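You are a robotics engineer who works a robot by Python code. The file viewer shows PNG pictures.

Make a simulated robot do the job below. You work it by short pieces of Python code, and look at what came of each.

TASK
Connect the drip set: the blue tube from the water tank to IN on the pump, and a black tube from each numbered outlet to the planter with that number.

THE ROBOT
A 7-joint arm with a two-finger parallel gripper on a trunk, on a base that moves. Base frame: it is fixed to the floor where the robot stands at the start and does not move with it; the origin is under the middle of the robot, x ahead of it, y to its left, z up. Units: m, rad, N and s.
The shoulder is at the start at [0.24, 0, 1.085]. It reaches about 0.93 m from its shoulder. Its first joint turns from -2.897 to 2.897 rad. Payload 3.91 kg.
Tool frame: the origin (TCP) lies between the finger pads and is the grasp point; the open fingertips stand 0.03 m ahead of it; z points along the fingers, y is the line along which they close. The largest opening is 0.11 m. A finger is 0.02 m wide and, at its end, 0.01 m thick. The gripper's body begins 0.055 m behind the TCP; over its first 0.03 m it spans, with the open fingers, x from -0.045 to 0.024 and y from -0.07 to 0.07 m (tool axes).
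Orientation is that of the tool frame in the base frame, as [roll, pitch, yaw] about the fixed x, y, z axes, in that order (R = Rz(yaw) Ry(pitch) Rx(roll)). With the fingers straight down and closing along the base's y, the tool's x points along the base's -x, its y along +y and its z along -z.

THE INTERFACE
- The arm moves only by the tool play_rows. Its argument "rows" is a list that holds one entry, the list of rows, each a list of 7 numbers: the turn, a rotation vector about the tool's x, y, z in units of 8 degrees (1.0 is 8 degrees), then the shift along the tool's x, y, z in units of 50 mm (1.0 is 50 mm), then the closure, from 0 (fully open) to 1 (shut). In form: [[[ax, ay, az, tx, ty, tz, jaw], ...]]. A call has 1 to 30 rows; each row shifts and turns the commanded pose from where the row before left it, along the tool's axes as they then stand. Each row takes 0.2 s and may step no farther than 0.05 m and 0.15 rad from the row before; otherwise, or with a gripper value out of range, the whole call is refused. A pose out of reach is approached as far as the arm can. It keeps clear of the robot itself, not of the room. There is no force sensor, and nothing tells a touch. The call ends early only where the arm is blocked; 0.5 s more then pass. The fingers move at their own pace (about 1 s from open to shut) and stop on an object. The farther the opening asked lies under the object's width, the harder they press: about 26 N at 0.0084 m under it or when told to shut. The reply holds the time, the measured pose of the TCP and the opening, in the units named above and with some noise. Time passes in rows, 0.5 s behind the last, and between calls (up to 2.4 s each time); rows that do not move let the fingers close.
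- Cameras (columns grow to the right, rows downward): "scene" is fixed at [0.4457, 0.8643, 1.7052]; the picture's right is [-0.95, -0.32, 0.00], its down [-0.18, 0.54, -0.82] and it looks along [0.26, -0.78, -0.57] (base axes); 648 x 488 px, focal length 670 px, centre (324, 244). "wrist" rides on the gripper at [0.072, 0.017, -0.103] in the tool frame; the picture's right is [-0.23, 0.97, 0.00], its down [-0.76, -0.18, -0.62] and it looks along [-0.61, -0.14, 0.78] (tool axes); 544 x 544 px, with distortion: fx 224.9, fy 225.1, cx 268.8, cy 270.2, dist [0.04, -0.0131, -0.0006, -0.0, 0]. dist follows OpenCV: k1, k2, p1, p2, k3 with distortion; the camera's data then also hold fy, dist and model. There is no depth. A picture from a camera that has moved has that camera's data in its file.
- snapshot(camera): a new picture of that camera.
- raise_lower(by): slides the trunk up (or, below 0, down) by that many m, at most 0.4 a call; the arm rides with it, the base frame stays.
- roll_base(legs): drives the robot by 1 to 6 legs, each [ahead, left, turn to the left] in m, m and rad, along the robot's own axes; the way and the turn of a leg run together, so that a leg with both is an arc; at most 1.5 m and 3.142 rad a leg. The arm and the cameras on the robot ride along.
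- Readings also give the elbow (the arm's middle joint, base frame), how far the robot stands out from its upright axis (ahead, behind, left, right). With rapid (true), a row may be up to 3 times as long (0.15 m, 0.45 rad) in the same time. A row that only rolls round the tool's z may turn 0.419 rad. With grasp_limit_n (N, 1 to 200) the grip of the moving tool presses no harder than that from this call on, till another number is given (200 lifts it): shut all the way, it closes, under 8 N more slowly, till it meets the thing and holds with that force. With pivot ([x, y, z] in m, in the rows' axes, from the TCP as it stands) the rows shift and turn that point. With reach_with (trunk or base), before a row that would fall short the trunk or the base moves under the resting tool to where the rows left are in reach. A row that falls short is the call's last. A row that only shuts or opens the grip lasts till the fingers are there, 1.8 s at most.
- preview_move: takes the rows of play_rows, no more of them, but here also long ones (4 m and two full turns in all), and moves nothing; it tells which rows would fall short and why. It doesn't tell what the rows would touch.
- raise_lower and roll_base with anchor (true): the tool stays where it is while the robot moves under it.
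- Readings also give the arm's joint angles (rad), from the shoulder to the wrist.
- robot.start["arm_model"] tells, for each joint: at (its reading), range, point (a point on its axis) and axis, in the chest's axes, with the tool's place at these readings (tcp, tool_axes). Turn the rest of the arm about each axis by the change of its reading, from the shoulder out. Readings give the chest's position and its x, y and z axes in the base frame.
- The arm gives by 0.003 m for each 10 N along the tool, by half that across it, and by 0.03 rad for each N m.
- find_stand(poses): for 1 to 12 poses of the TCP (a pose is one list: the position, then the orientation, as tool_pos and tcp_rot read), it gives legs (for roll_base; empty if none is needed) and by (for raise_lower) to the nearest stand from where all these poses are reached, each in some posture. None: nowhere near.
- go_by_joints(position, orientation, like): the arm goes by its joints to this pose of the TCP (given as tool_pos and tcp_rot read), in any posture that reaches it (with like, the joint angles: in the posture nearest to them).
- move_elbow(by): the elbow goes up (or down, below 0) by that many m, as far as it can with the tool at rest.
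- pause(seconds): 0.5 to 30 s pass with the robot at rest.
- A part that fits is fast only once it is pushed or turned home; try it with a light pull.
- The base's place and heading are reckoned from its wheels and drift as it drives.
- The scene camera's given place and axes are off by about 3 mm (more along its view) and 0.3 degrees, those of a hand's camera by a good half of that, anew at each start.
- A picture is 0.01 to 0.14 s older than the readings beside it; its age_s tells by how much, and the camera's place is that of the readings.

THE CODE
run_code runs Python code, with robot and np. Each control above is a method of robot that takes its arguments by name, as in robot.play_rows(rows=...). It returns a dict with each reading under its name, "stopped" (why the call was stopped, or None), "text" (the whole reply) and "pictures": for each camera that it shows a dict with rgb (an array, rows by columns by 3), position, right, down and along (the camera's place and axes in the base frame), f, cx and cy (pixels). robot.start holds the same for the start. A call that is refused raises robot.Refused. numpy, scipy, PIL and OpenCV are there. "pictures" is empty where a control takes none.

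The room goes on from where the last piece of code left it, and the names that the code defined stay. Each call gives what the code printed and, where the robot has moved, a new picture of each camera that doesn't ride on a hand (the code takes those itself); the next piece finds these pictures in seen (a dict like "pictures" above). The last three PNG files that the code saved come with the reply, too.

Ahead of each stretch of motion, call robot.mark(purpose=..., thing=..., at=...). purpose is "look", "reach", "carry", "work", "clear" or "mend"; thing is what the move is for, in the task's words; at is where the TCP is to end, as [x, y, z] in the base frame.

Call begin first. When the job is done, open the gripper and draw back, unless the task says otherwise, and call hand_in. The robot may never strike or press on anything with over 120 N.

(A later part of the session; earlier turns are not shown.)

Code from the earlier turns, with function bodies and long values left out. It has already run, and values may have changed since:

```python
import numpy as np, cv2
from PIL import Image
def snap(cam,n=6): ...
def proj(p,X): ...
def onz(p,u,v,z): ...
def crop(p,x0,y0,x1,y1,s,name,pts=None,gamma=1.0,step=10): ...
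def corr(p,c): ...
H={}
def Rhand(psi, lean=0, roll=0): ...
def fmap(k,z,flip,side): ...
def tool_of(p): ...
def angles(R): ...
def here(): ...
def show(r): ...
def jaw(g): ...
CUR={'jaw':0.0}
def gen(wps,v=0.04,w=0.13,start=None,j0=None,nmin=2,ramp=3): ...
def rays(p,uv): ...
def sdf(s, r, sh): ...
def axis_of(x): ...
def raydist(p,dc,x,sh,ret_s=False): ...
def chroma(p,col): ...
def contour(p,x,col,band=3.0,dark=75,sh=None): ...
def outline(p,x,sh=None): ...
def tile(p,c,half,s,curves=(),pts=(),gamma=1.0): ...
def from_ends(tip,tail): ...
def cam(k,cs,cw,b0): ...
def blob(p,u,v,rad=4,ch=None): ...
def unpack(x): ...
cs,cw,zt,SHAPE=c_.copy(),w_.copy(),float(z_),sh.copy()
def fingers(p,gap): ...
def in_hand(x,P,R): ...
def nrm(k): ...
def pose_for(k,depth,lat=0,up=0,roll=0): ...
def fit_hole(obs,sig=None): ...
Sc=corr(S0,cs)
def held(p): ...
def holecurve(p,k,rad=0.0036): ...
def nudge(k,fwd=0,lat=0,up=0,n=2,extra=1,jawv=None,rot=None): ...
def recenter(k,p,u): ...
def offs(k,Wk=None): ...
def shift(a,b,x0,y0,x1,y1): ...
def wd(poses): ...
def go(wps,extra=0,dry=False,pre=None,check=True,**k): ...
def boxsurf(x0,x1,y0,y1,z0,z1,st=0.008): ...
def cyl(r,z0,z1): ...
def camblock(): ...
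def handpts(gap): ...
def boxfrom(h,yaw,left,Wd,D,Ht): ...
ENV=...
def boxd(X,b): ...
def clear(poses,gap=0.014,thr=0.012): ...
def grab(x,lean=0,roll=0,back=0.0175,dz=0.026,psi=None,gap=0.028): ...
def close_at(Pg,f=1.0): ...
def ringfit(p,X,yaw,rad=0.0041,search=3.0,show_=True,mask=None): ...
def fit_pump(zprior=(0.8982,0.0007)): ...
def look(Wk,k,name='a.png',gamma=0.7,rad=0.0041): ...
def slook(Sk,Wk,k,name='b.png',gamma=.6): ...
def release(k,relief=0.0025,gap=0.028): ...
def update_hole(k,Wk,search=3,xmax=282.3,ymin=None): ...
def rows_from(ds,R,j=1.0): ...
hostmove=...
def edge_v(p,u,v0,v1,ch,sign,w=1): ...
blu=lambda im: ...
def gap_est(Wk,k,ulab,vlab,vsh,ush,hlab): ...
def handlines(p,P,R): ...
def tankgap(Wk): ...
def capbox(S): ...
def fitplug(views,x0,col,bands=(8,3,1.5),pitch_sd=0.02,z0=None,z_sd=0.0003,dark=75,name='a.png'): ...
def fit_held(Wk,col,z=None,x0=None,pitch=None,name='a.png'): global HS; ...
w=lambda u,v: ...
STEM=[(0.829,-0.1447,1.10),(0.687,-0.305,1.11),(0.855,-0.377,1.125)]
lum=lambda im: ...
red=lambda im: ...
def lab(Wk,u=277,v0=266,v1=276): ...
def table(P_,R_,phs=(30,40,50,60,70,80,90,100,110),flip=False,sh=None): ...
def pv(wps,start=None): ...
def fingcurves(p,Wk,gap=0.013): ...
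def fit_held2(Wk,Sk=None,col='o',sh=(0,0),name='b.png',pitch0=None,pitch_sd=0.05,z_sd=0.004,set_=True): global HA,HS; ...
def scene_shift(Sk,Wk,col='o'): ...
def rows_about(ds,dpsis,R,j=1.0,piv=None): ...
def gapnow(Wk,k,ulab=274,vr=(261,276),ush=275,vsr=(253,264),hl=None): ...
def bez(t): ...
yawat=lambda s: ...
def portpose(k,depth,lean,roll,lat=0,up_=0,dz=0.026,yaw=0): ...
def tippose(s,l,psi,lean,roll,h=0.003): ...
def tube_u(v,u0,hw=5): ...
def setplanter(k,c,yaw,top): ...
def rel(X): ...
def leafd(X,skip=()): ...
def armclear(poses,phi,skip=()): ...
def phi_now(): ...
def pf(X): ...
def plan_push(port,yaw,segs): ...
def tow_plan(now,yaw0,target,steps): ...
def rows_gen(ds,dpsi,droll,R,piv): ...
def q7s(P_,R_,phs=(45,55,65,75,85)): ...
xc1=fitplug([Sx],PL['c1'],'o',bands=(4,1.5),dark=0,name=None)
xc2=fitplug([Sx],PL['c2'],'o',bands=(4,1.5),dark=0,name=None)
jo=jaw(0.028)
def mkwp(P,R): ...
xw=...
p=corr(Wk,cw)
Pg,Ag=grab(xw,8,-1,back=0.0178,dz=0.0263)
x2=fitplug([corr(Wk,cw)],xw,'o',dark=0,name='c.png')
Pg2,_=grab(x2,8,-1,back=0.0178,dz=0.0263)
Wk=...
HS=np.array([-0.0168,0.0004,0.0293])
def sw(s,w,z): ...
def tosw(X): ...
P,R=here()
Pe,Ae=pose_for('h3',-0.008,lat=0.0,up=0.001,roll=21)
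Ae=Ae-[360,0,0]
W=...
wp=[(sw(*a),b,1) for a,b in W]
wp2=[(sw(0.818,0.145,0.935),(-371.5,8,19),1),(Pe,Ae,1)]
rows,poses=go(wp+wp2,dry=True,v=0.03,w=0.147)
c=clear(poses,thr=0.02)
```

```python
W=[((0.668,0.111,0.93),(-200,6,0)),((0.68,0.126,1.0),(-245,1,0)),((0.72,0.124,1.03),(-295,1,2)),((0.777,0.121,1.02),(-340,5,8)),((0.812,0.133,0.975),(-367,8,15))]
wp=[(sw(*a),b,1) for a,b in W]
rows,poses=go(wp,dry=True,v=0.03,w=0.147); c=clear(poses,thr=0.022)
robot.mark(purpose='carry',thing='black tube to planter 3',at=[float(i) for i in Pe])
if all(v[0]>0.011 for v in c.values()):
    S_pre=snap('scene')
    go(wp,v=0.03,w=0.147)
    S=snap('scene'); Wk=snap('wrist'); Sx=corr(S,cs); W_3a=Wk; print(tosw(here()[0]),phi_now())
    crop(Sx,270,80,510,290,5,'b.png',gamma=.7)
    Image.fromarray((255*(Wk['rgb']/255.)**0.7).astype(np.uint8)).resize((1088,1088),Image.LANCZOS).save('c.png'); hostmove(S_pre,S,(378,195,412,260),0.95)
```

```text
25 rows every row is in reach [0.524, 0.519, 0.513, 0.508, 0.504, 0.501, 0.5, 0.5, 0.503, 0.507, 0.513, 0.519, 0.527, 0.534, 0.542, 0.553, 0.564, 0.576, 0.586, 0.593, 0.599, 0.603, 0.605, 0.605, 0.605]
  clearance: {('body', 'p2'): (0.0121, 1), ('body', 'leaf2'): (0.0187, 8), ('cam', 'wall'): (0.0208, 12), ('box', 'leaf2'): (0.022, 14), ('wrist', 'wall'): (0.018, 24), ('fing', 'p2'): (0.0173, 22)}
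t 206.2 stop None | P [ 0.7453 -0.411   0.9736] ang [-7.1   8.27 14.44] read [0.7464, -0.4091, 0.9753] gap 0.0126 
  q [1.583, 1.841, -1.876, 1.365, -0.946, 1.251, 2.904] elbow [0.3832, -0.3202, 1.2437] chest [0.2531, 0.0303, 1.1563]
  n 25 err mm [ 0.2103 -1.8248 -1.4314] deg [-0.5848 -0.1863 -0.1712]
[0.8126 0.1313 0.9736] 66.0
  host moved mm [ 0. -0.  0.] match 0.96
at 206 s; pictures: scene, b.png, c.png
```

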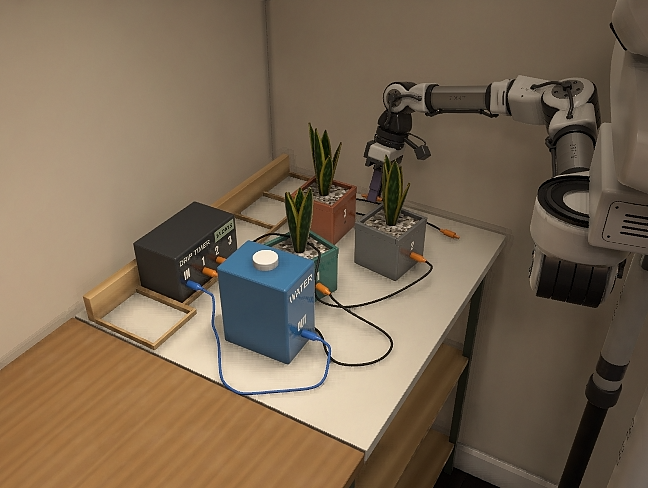

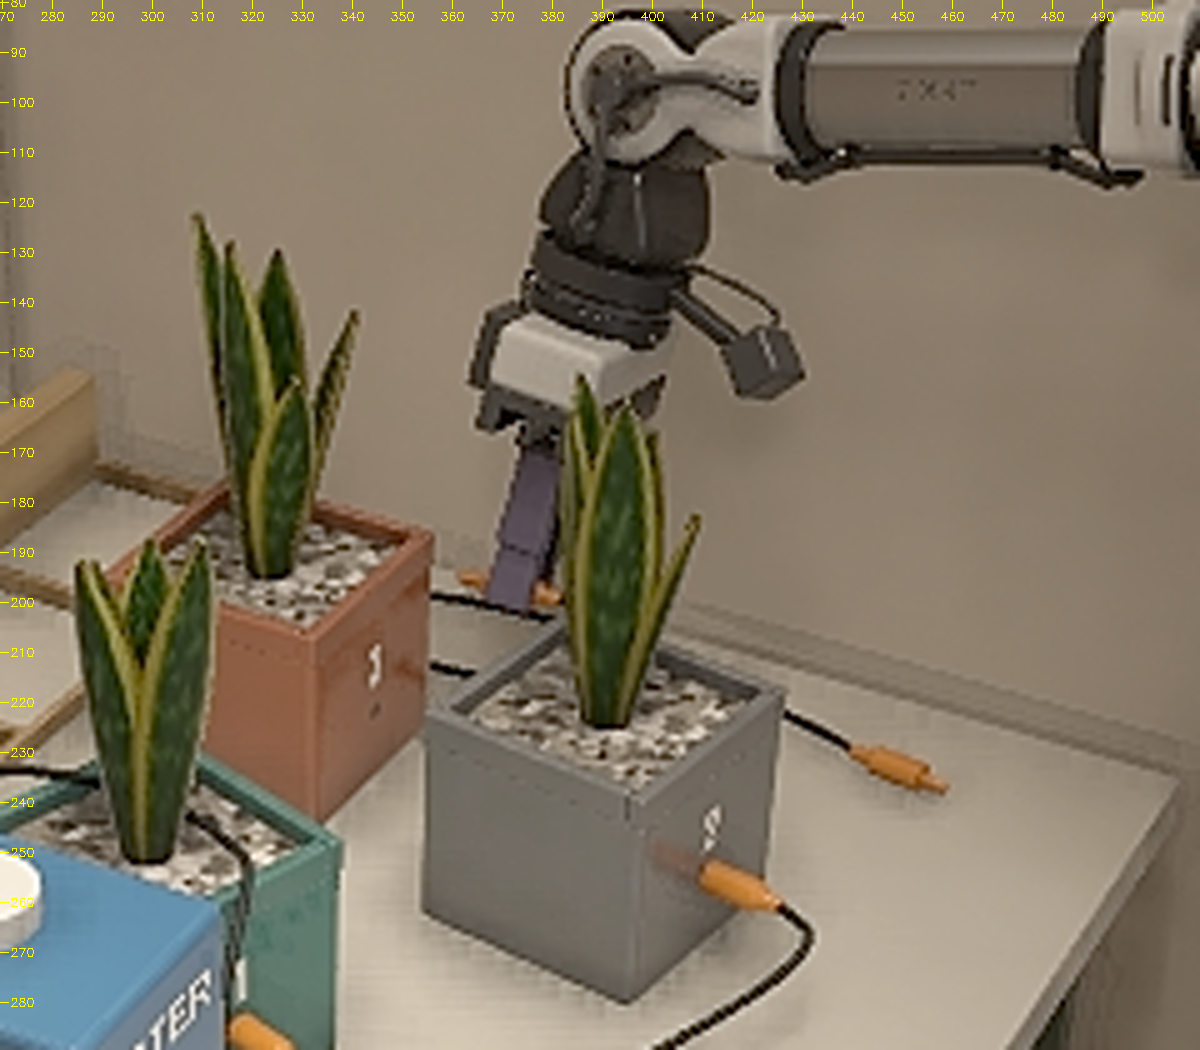

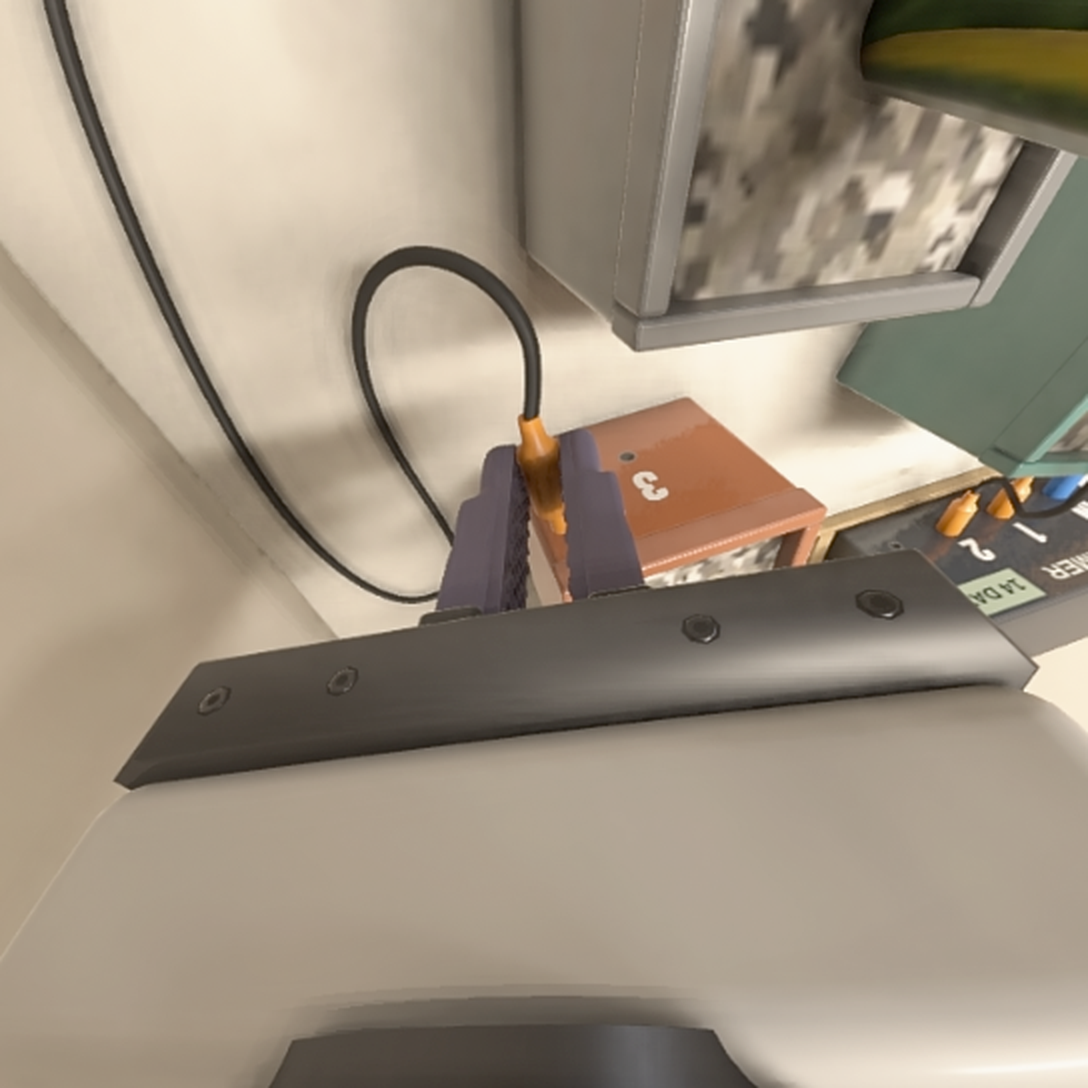

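```python
p=corr(Wk,cw)
print('p2 back rim',[tosw(onz(p,*uv,0.963)).tolist() for uv in [(319,175),(400,166),(492,152)]],'bottom',tosw(onz(p,264,127,zt)))
print('p3 front rim',[tosw(onz(p,*uv,0.963)).tolist() for uv in [(323,284),(370,268),(410,255)]],'bottom',[tosw(onz(p,*uv,zt)).tolist() for uv in [(300,210),(343,199)]])
for k in ('p2','p3'):
    x,y,a,*_=ENV[k]; n=np.array([np.cos(a),np.sin(a),0]); l=np.array([-n[1],n[0],0]); c0=np.array([x,y,0.963]); print(k,[tosw(c0+n*i*0.111-l*j*0.111).tolist() for i,j in [(0,0),(0,1),(1,1),(1,0)]])
uw=blob(p,313.5,228.3,rad=4); print(uw,tosw(onz(p,*uw,0.8973)),tosw(H['h3']))
s2,pts=scene_shift(S,Wk); us=blob(Sc,*proj(Sc,H['h3'])[0],rad=3); X=fit_hole([(s2,us),(p,uw)]); print(tosw(X))
c=proj(s2,held(Wk)[:3]-axis_of(held(Wk))*0.01)[0]
Image.fromarray(np.hstack([tile(p,(272,240),40,8,[outline(p,held(Wk))],gamma=.7),tile(s2,c,20,16,[outline(s2,held(Wk))]+fingcurves(s2,Wk)[0:1],pts,gamma=.7)])).save('a.png')
```

```text
p2 back rim [[0.7787, 0.1649, 0.963], [0.7864, 0.2107, 0.963], [0.7943, 0.2704, 0.963]] bottom [0.7782 0.1644 0.8591]
p3 front rim [[0.8635, 0.169, 0.963], [0.8625, 0.2077, 0.963], [0.8623, 0.2414, 0.963]] bottom [[0.862, 0.191, 0.8591], [0.8642, 0.2416, 0.8591]]
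p2 [[0.6872, 0.2883, 0.963], [0.6705, 0.1785, 0.963], [0.7803, 0.1618, 0.963], [0.797, 0.2715, 0.963]]
p3 [[0.8593, 0.246, 0.963], [0.8594, 0.1349, 0.963], [0.9704, 0.135, 0.963], [0.9703, 0.246, 0.963]]
[313.5874 228.0183] [0.861  0.1901 0.8973] [0.8599 0.1875 0.8974]
  scene shift [-0.0822 -0.3769 -0.1962] 18
  hole [ 0.8031 -0.3633  0.8983] sd [0.5053 0.3917 0.5865] res [array([-0.21, -0.24]), array([-0.1 , -0.36])]
[0.8597 0.1896 0.8983]
at 206 s; pictures: a.png
```

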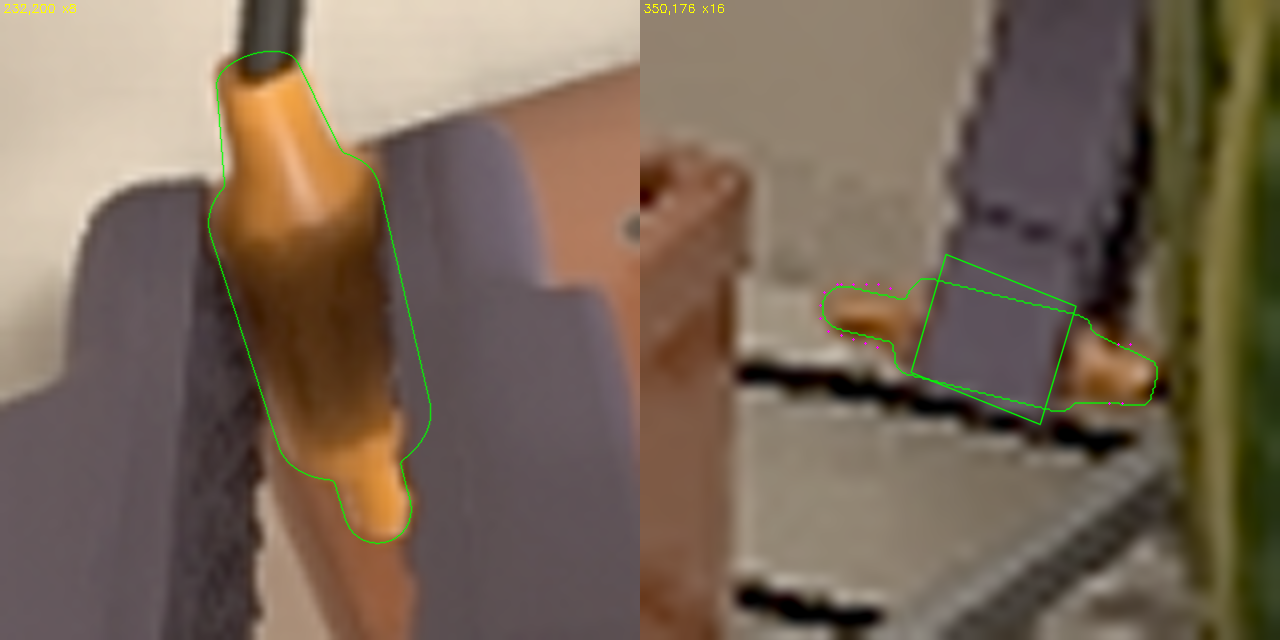

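```python
H3_orig=H['h3'].copy(); H['h3']=(X+onz(p,*uw,0.8973))/2; ENV['p3'][:2]+=nrm('h3')[0][:2]*0.002; ENV['p2'][:2]-=nrm('h3')[0][:2]*0.001
r=robot.move_elbow(by=0.05); show(r)
Pe,Ae=pose_for('h3',-0.0075,lat=0.003,up=0.0015,roll=21); Ae=Ae-[360,0,0]
wp2=[(sw(0.818,0.148,0.937),(-371,8,18.5),1),(Pe,Ae,1)]
rows,poses=go(wp2,dry=True,v=0.016); c=clear(poses,thr=0.02); print(armclear(poses,phi_now()))
if all(v[0]>0.008 for v in c.values()):
    go(wp2,v=0.016)
    S=snap('scene'); Wk=snap('wrist'); look(Wk,'h3'); slook(S,Wk,'h3')
    Image.fromarray((255*(Wk['rgb']/255.)**0.7).astype(np.uint8)).resize((1088,1088),Image.LANCZOS).save('c.png'); hostmove(S_pre,S,(378,215,412,270),0.93); hostmove(S_pre,S,(305,120,335,200),1.02)
```

```text
t 207.0 stop None | P [ 0.7454 -0.411   0.9738] ang [-7.04  8.24 14.41] read [0.7466, -0.409, 0.9756] gap 0.0126 
  q [1.524, 1.977, -2.07, 1.365, -0.731, 1.15, 2.801] elbow [0.3995, -0.3031, 1.2792] chest [0.2543, 0.0301, 1.1527]
8 rows every row is in reach [0.605, 0.606, 0.606, 0.604, 0.6, 0.594, 0.589, 0.588]
  clearance: {('wrist', 'wall'): (0.017, 1), ('body', 'p2'): (0.0111, 7), ('box', 'p3'): (0.0155, 7), ('fing', 'p2'): (0.0171, 7), ('cam', 'leaf2'): (0.0191, 7)}
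[0.072 0.068 0.062 0.054 0.046 0.037 0.031 0.029]
t 209.1 stop None | P [ 0.7616 -0.3612  0.9248] ang [-11.6    8.22  21.46] read [0.7615, -0.3607, 0.9263] gap 0.0126 
  q [1.511, 1.904, -2.093, 1.45, -0.695, 1.037, 2.911] elbow [0.4044, -0.3112, 1.253] chest [0.2542, 0.03, 1.1527]
  n 8 err mm [-0.4247  0.6082  0.705 ] deg [ 0.4135 -0.2939 -0.1773]
tip depth,lat,up mm [-7.92  3.61  2.41] yaw,pitch [-0.18  0.2 ]
  host moved mm [ 0. -0.  0.] match 1.00
  host moved mm [ 0. -0.  0.] match 1.00
at 209 s; pictures: scene, a.png, b.png, c.png
```

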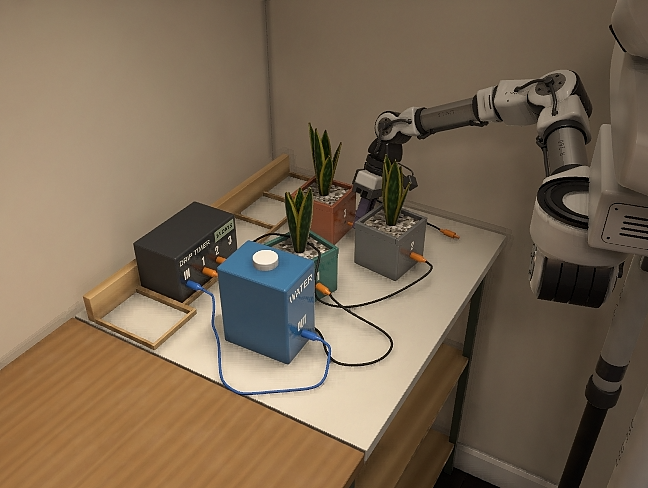

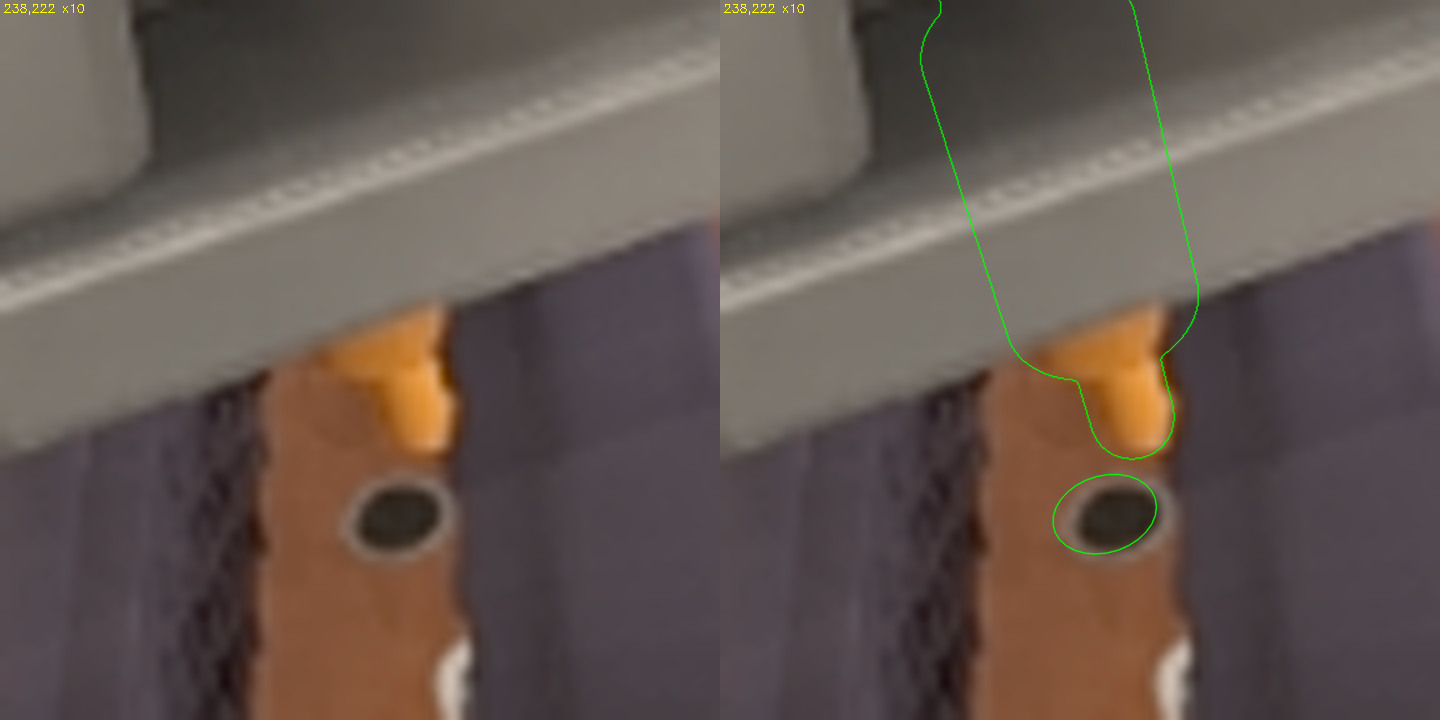

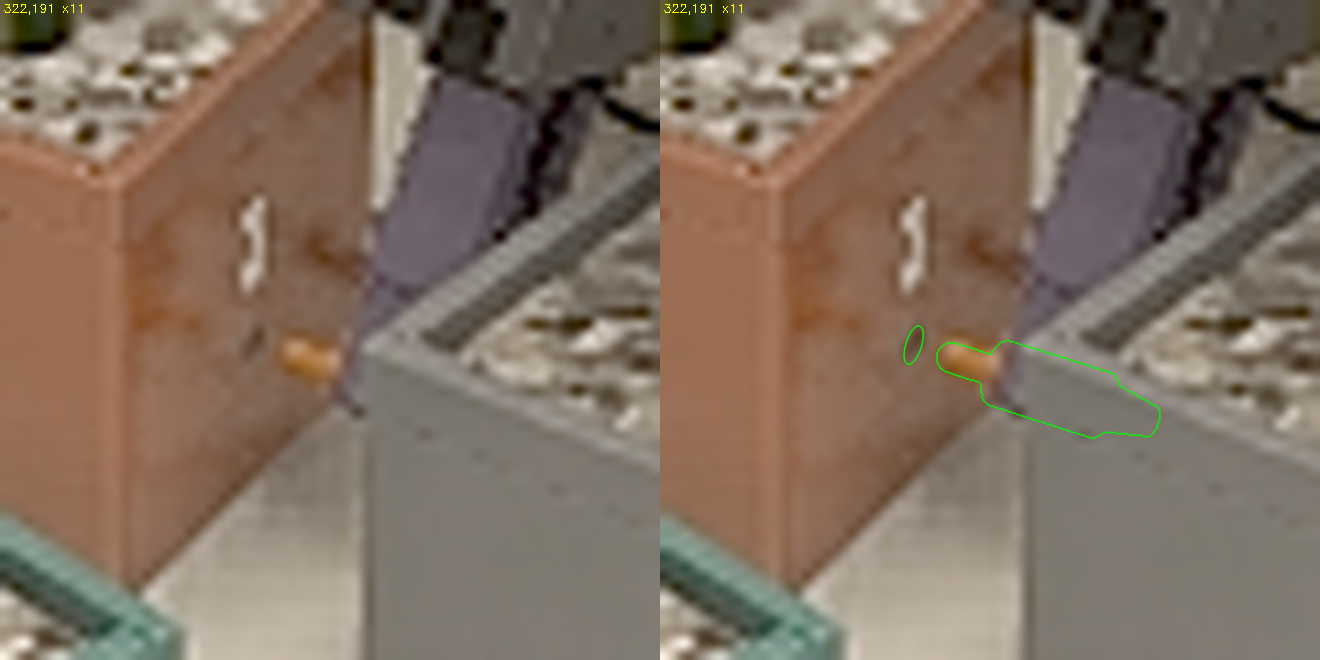

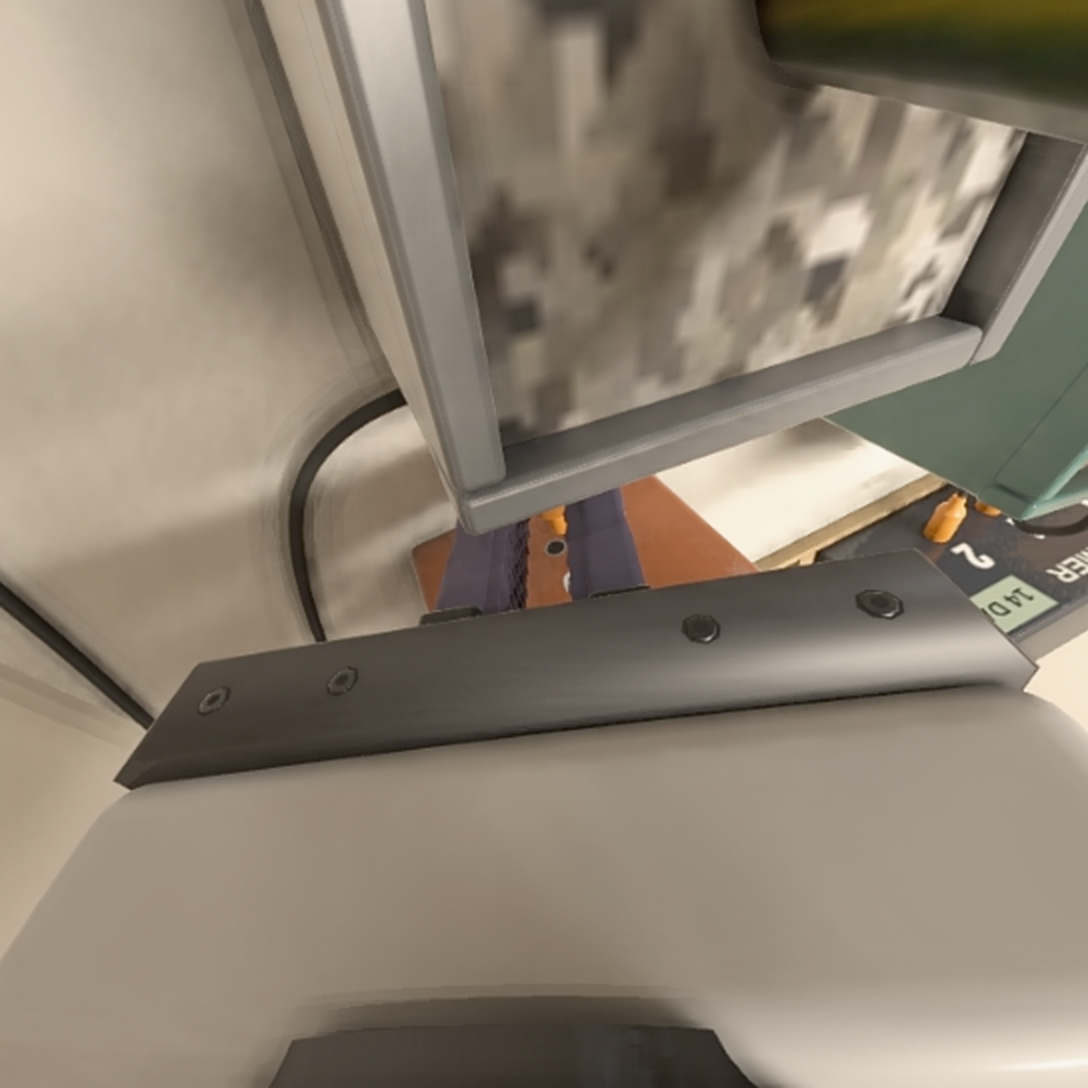

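```python
HS[1]=0.0007; HS[0]=-0.0166
p=corr(Wk,cw); uw=blob(p,277.3,273.2,rad=5); recenter('h3',p,uw); o=offs('h3',Wk); print(uw,tosw(H['h3']),o*1e3)
robot.mark(purpose='work',thing='black tube plug into planter 3',at=[float(i) for i in pose_for('h3',0.0133,roll=21)[0]])
nudge('h3',-o[0]-0.002,-o[1],-o[2]+0.0003,n=2,extra=1)
S=snap('scene'); Wk=snap('wrist'); look(Wk,'h3'); slook(S,Wk,'h3')
```

```text
[277.4082 273.4047] [0.8609 0.1907 0.8985] [-8.6155  3.0691  1.7657]
t 209.8 stop None | P [ 0.7668 -0.3649  0.9234] ang [-11.59   8.16  21.49] read [0.7686, -0.3637, 0.9245] gap 0.0126 
  q [1.492, 1.892, -2.094, 1.415, -0.691, 1.052, 2.906] elbow [0.4115, -0.3154, 1.2527] chest [0.2542, 0.03, 1.1527]
  asked [ 6.62 -3.07 -1.47] moved [ 5.87 -2.68 -1.38] rot [0.03 0.05 0.03]
tip depth,lat,up mm [-2.78  0.42  0.35] yaw,pitch [-0.14  0.15]
at 210 s; pictures: scene, a.png, b.png
```

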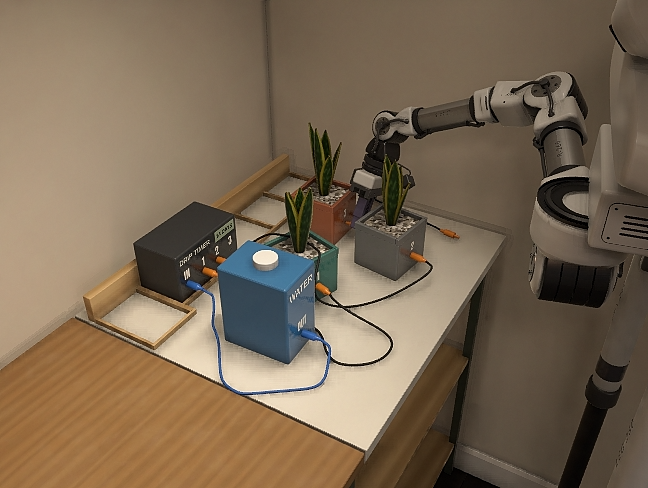

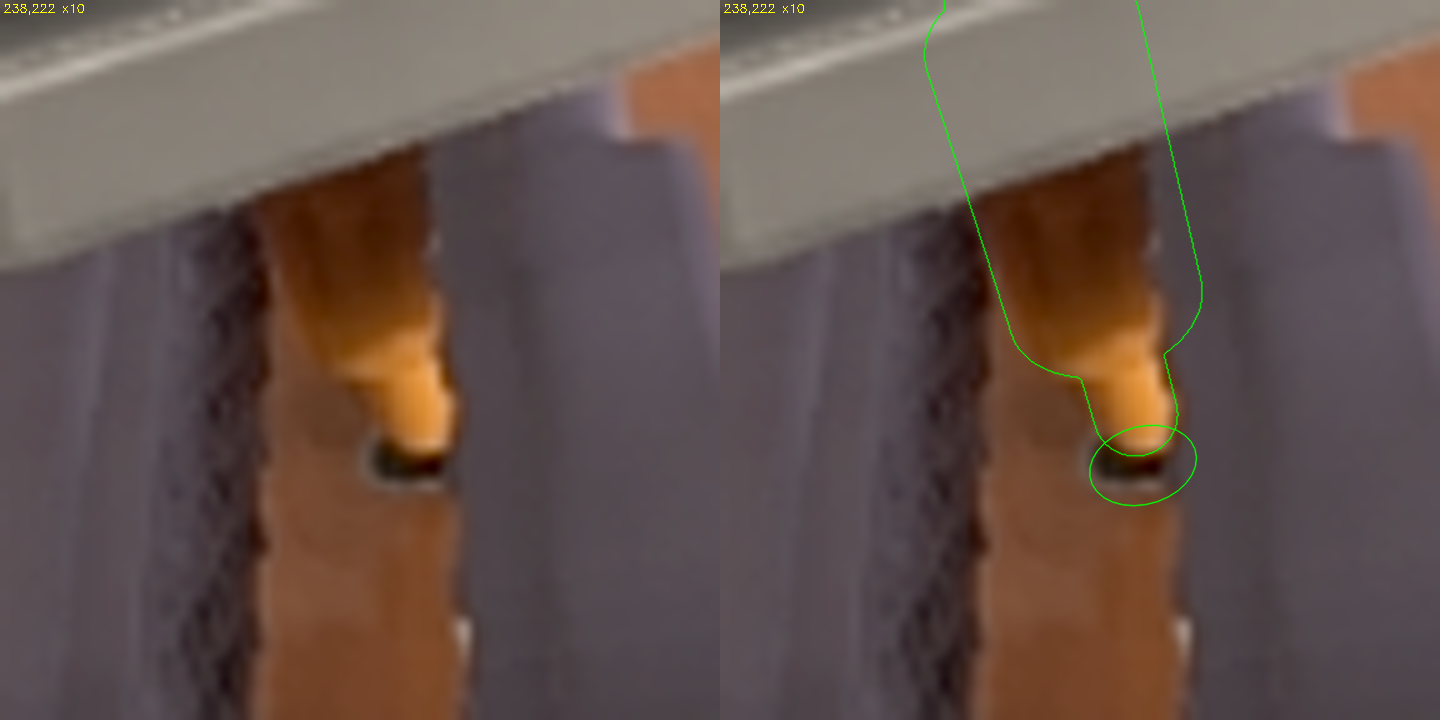

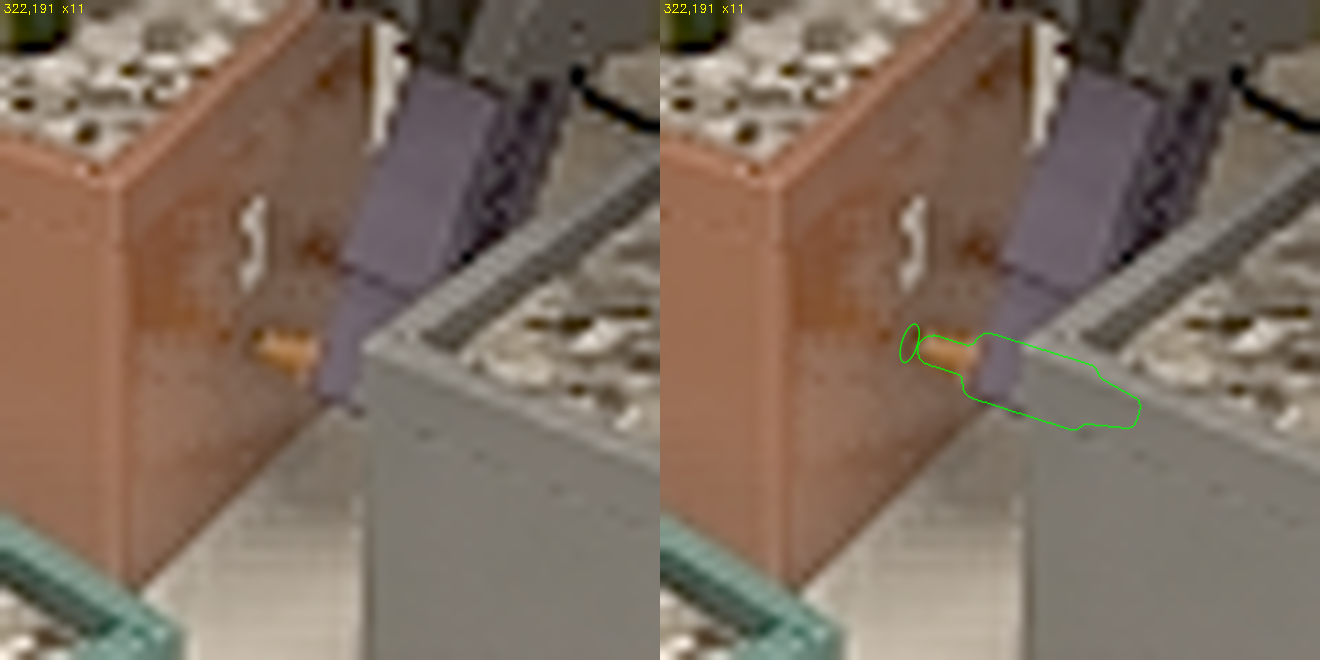

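```python
p=corr(Wk,cw); u=proj(p,H['h3'])[0]+[-0.8,-1.3]; H['h3']=onz(p,*u,H['h3'][2]); o=offs('h3',Wk); print(o*1e3); W_3m=Wk; S_3m=S
P,R=here(); nn,l=nrm('h3')
ds=[nn*0.001-l*o[1]*0.8,nn*0.003,nn*0.0035,nn*0.003]+[nn*0.0015,nn*0.0012]+[nn*0.001]*8
dr=[0,0,0,0]+[3,3]+[-5,-5,5,5,-5,-5,5,5]
rows,poses=rows_gen(ds,[0]*len(ds),dr,R,HS)
P3=ENV['p3'].copy(); ENV['p3'][:2]+=nn[:2]*(sum(d@nn for d in ds)+o[0]-0.0133); clear(poses[-4:],thr=0.015); ENV['p3']=P3
txt=robot.preview_move(rows=[rows])['text']; print(txt)
if 'every row' in txt:
    r=robot.play_rows(rows=[rows[:4]]); show(r)
    Wk=snap('wrist'); S=snap('scene'); look(Wk,'h3'); hostmove(S_pre,S,(305,120,335,200),1.02)
```

```text
[-1.1329  0.7401  0.3521]
  clearance: {('body', 'p3'): (0.0071, 3), ('box', 'p3'): (0.0061, 3), ('fing', 'p3'): (0.0083, 3), ('cam', 'leaf2'): (0.0121, 1)}
every row is in reach
t 211.1 stop None | P [ 0.7752 -0.3687  0.9234] ang [-11.61   8.04  21.47] read [0.7755, -0.3677, 0.9237] gap 0.0126 
  q [1.468, 1.88, -2.098, 1.377, -0.689, 1.068, 2.901] elbow [0.4211, -0.3128, 1.2456] chest [0.2541, 0.0301, 1.1528]
tip depth,lat,up mm [ 7.83 -1.27  0.32] yaw,pitch [-0.13  0.04]
  host moved mm [ 0.  -0.1  0. ] match 1.00
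at 211 s; pictures: scene, a.png
```

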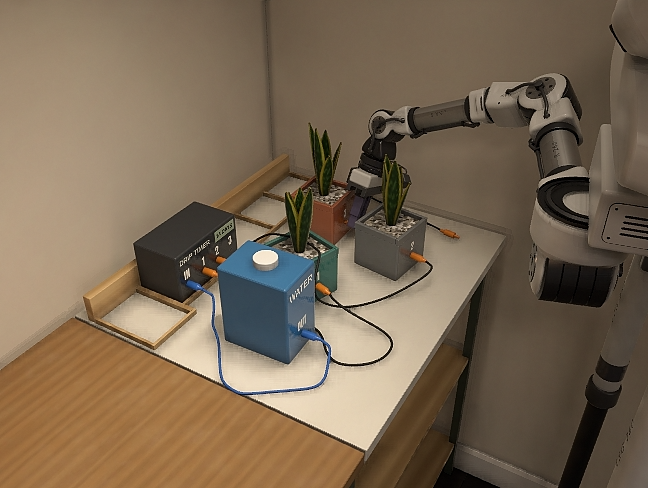

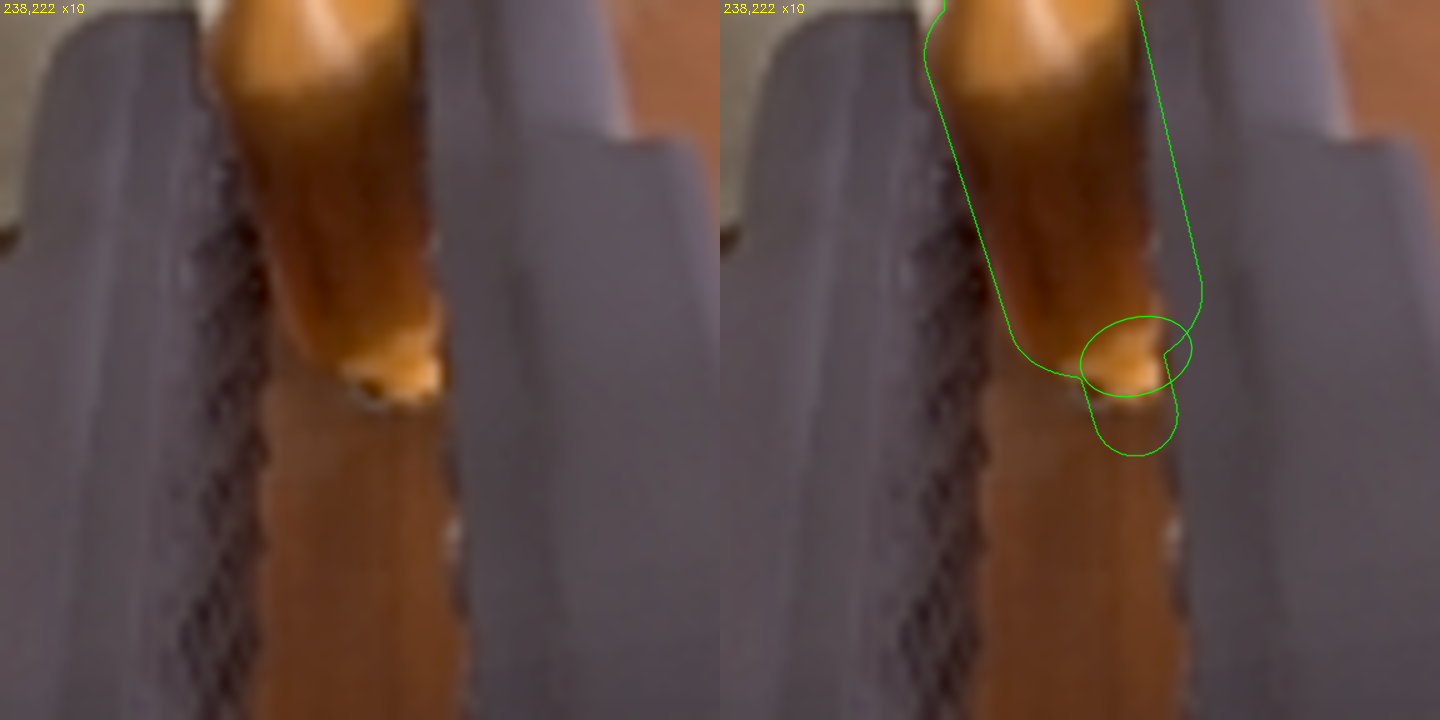

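```python
def gap_edge(Wk,k,pts0,ch=lambda im: im[...,0]-im[...,2]):
    """distance from the plug's shoulder to the host's face, from the face's bottom edge in the wrist picture"""
    p=corr(Wk,cw); x=held(Wk); n,l=nrm(k); zb=x[2]-0.0385; out=[]
    for lat in pts0:
        u,v=proj(p,x[:3]+l*lat+n*0.004+[0,0,-0.0385])[0]; u=int(round(u)); v=edge_v(p,u,v-7,v+7,ch,1,w=1)
        out.append((onz(p,u,v,zb)-x[:3])@n*1e3)
    return np.round(out,2)
print('mouth (gap 14.4)',gap_edge(W_3m,'h3',[0.04,0.045,-0.05]),'now',gap_edge(Wk,'h3',[0.04,0.045,-0.05]))
r=robot.play_rows(rows=[rows[4:12]]); show(r)
Wk=snap('wrist'); S=snap('scene'); look(Wk,'h3'); slook(S,Wk,'h3'); hostmove(S_pre,S,(305,120,335,200),1.02); print(gap_edge(Wk,'h3',[0.04,0.045,-0.05]))
crop(corr(Wk,cw),190,195,350,305,7,'c.png',gamma=.7)
```

```text
mouth (gap 14.4) [0.63 2.59 8.35] now [8.64 8.49 8.15]
t 213.3 stop None | P [ 0.7839 -0.3685  0.9228] ang [-11.59   7.52  17.47] read [0.7845, -0.367, 0.9257] gap 0.0125 
  q [1.426, 1.913, -2.129, 1.382, -0.723, 1.038, 2.939] elbow [0.4321, -0.3081, 1.2566] chest [0.2532, 0.0295, 1.1538]
tip depth,lat,up mm [17.86 -1.16 -0.27] yaw,pitch [ 0.02 -0.39]
  host moved mm [ 5.  -1.7  0. ] match 0.92
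[4.85 4.62 4.39]
at 213 s; pictures: scene, a.png, b.png, c.png
```

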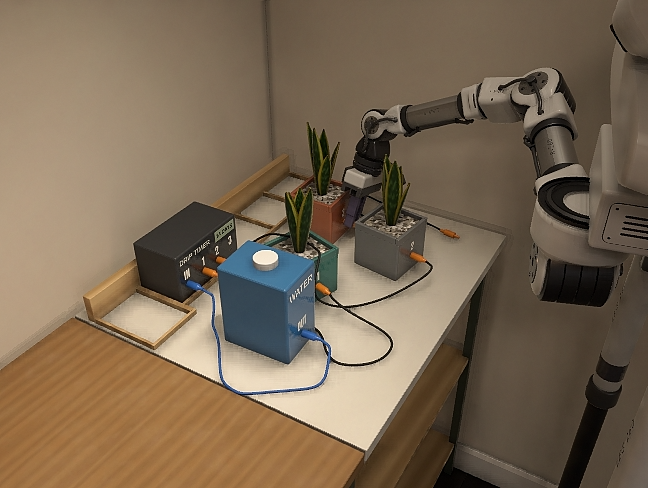

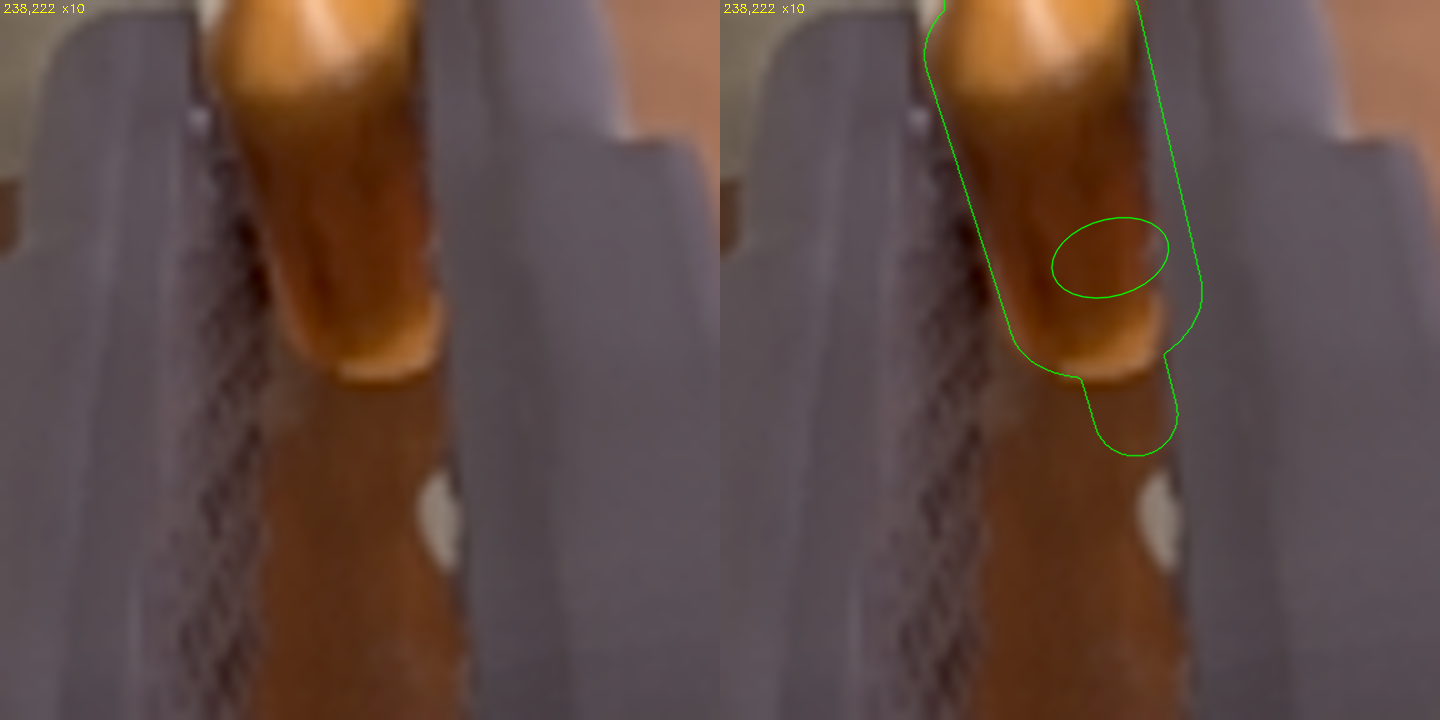

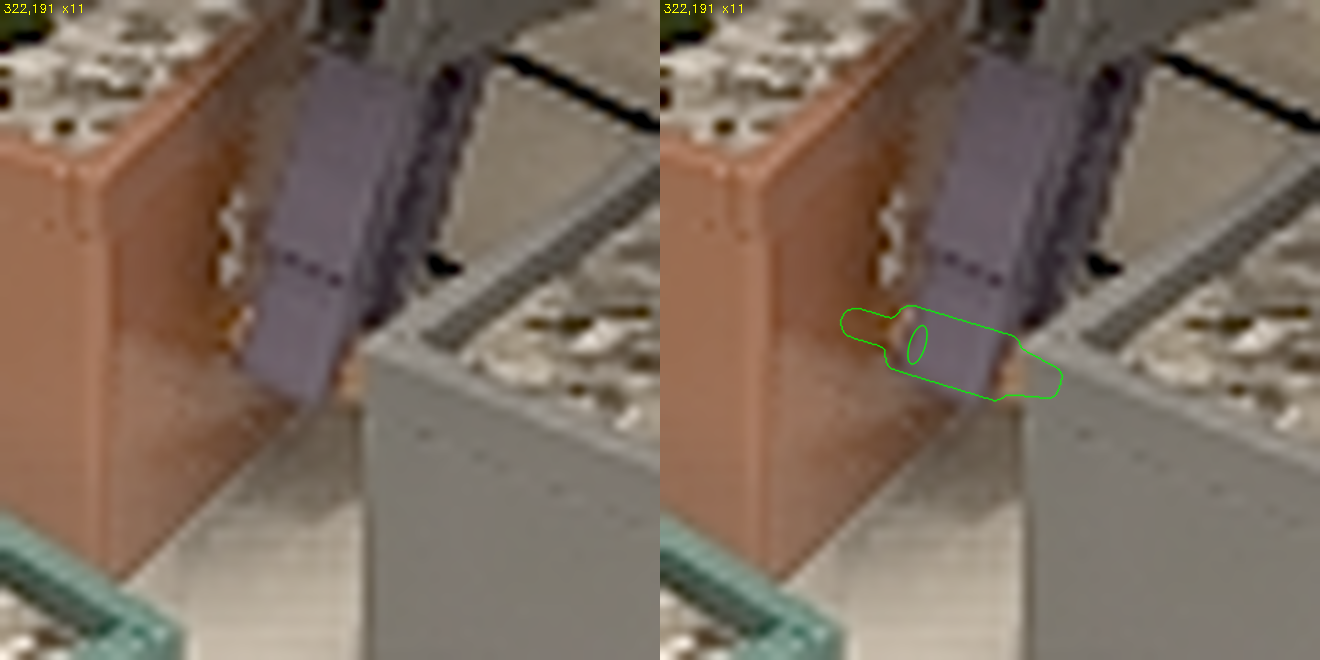

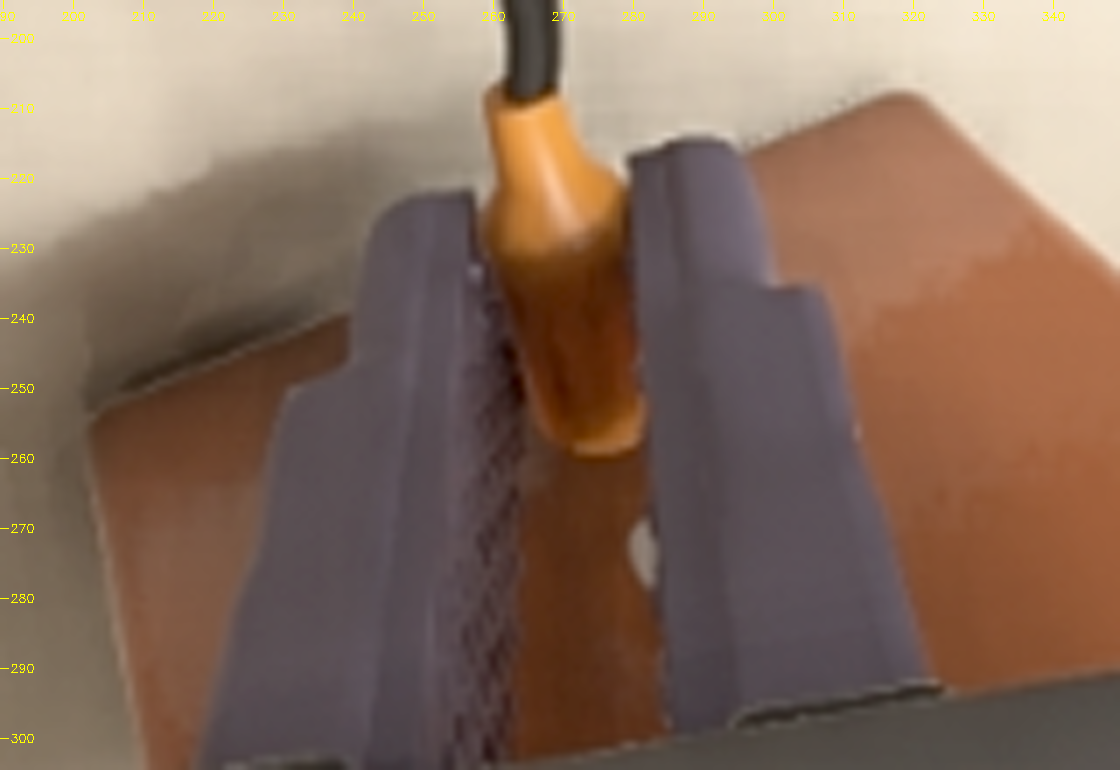

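```python
P,R=here(); W_prev=Wk
rows,poses=rows_gen([nn*0.001]*8,[0]*8,[5,5,-5,-5,5,5,-5,-5],R,HS)
txt=robot.preview_move(rows=[rows])['text']; print(txt)
if 'every row' in txt:
    r=robot.play_rows(rows=[rows]); show(r)
    Wk=snap('wrist'); S=snap('scene'); look(Wk,'h3'); hostmove(S_pre,S,(305,120,335,200),1.02); print(gap_edge(Wk,'h3',[0.035,0.04,0.045,-0.045,-0.05]),gap_edge(W_prev,'h3',[0.035,0.04,0.045,-0.045,-0.05]))
```

```text
every row is in reach
t 215.3 stop None | P [ 0.7931 -0.37    0.9236] ang [-11.76   7.75  17.41] read [0.7942, -0.3684, 0.9244] gap 0.0125 
  q [1.403, 1.908, -2.136, 1.351, -0.714, 1.04, 2.937] elbow [0.4381, -0.3075, 1.2528] chest [0.2534, 0.0294, 1.1538]
tip depth,lat,up mm [25.44 -0.81 -0.31] yaw,pitch [-0.19 -0.24]
  host moved mm [13.4 -3.1  0. ] match 0.87
[2.99 3.63 3.39 3.17 3.86] [4.72 4.85 4.62 4.02 4.39]
at 215 s; pictures: scene, a.png
```

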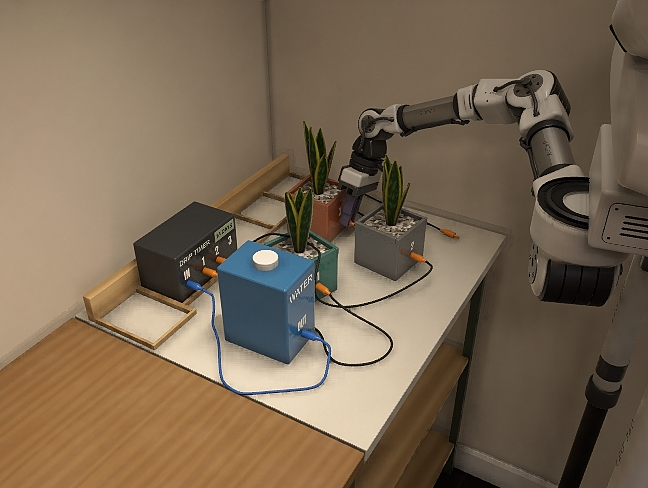

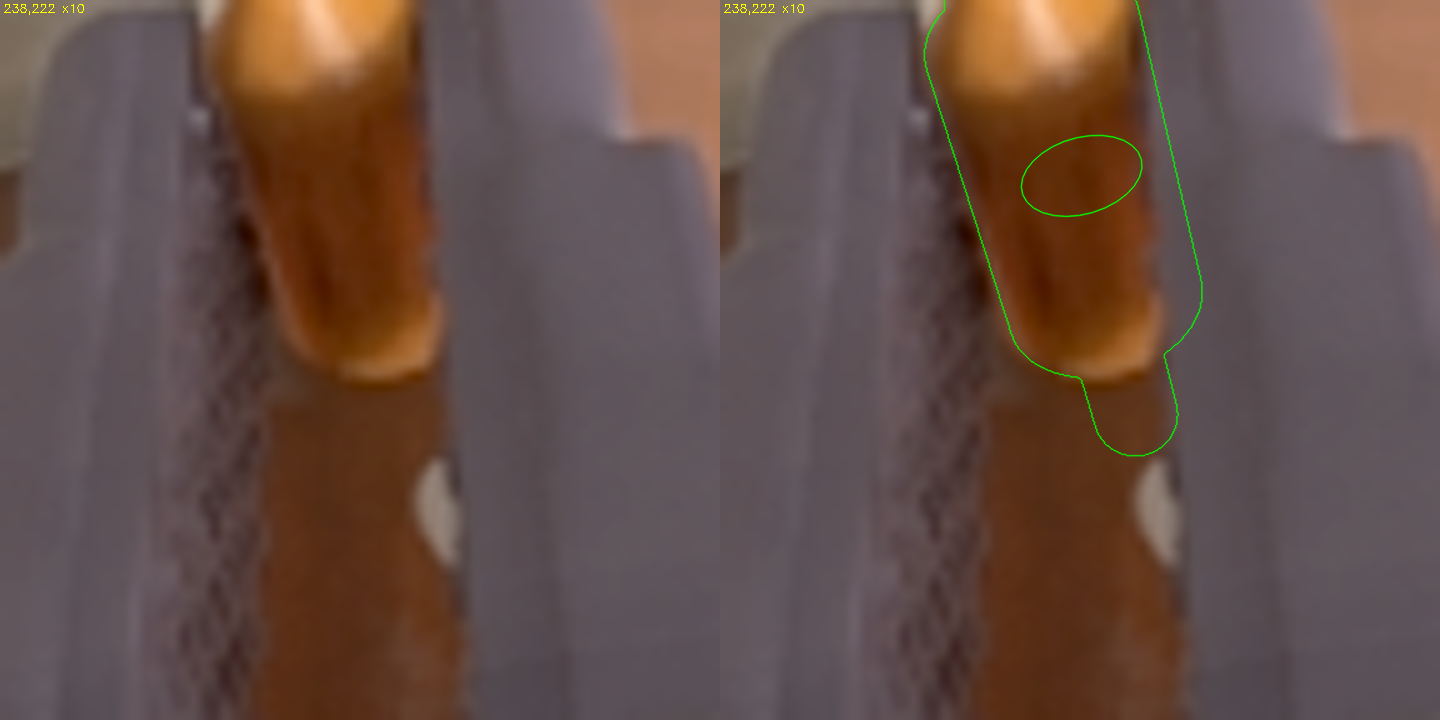

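```python
P,R=here(); W_prev=Wk
rows,poses=rows_gen([nn*0.0007]*11,[0]*11,[6,5.5,-7,-7,7,7,-7,-7,2.5,0,0][:11],R,HS); rows=rows[:9]; poses=poses[:9]
P3=ENV['p3'].copy(); st3=STEM[2]; x=held(Wk); sh_=(x[:3]-H['h3'])@nn+0.001
ENV['p3'][:2]+=nn[:2]*(sh_+0.004); STEM[2]=(st3[0]+nn[0]*(sh_+.004),st3[1]+nn[1]*(sh_+.004),st3[2]); c=clear(poses[4:8],thr=0.015); ENV['p3']=P3; STEM[2]=st3
txt=robot.preview_move(rows=[rows])['text']; print(txt)
if 'every row' in txt and all(v[0]>0.003 for v in c.values()):
    r=robot.play_rows(rows=[rows]); show(r)
    Wk=snap('wrist'); S=snap('scene'); look(Wk,'h3'); hostmove(S_pre,S,(305,120,335,200),1.02); print(gap_edge(Wk,'h3',[0.035,0.04,0.045,-0.045,-0.05]),gap_edge(W_prev,'h3',[0.035,0.04,0.045,-0.045,-0.05]))
```

```text
clearance: {('body', 'p3'): (0.0077, 2), ('box', 'p3'): (0.0058, 1), ('fing', 'p3'): (0.0079, 3), ('wrist', 'wall'): (0.0132, 1), ('cam', 'leaf2'): (0.0088, 3)}
every row is in reach
t 217.5 stop None | P [ 0.7995 -0.3712  0.9244] ang [-11.74   7.79  17.71] read [0.8015, -0.3693, 0.9244] gap 0.0125 
  q [1.384, 1.901, -2.143, 1.323, -0.7, 1.051, 2.927] elbow [0.4503, -0.3017, 1.2493] chest [0.2534, 0.0296, 1.1538]
tip depth,lat,up mm [32.03 -0.57  0.57] yaw,pitch [-0.17 -0.2 ]
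  host moved mm [18.3 -3.7  0. ] match 0.91
[2.09 2.17 2.31 2.31 1.64] [2.99 3.63 3.39 3.17 3.86]
at 218 s; pictures: scene, a.png
```

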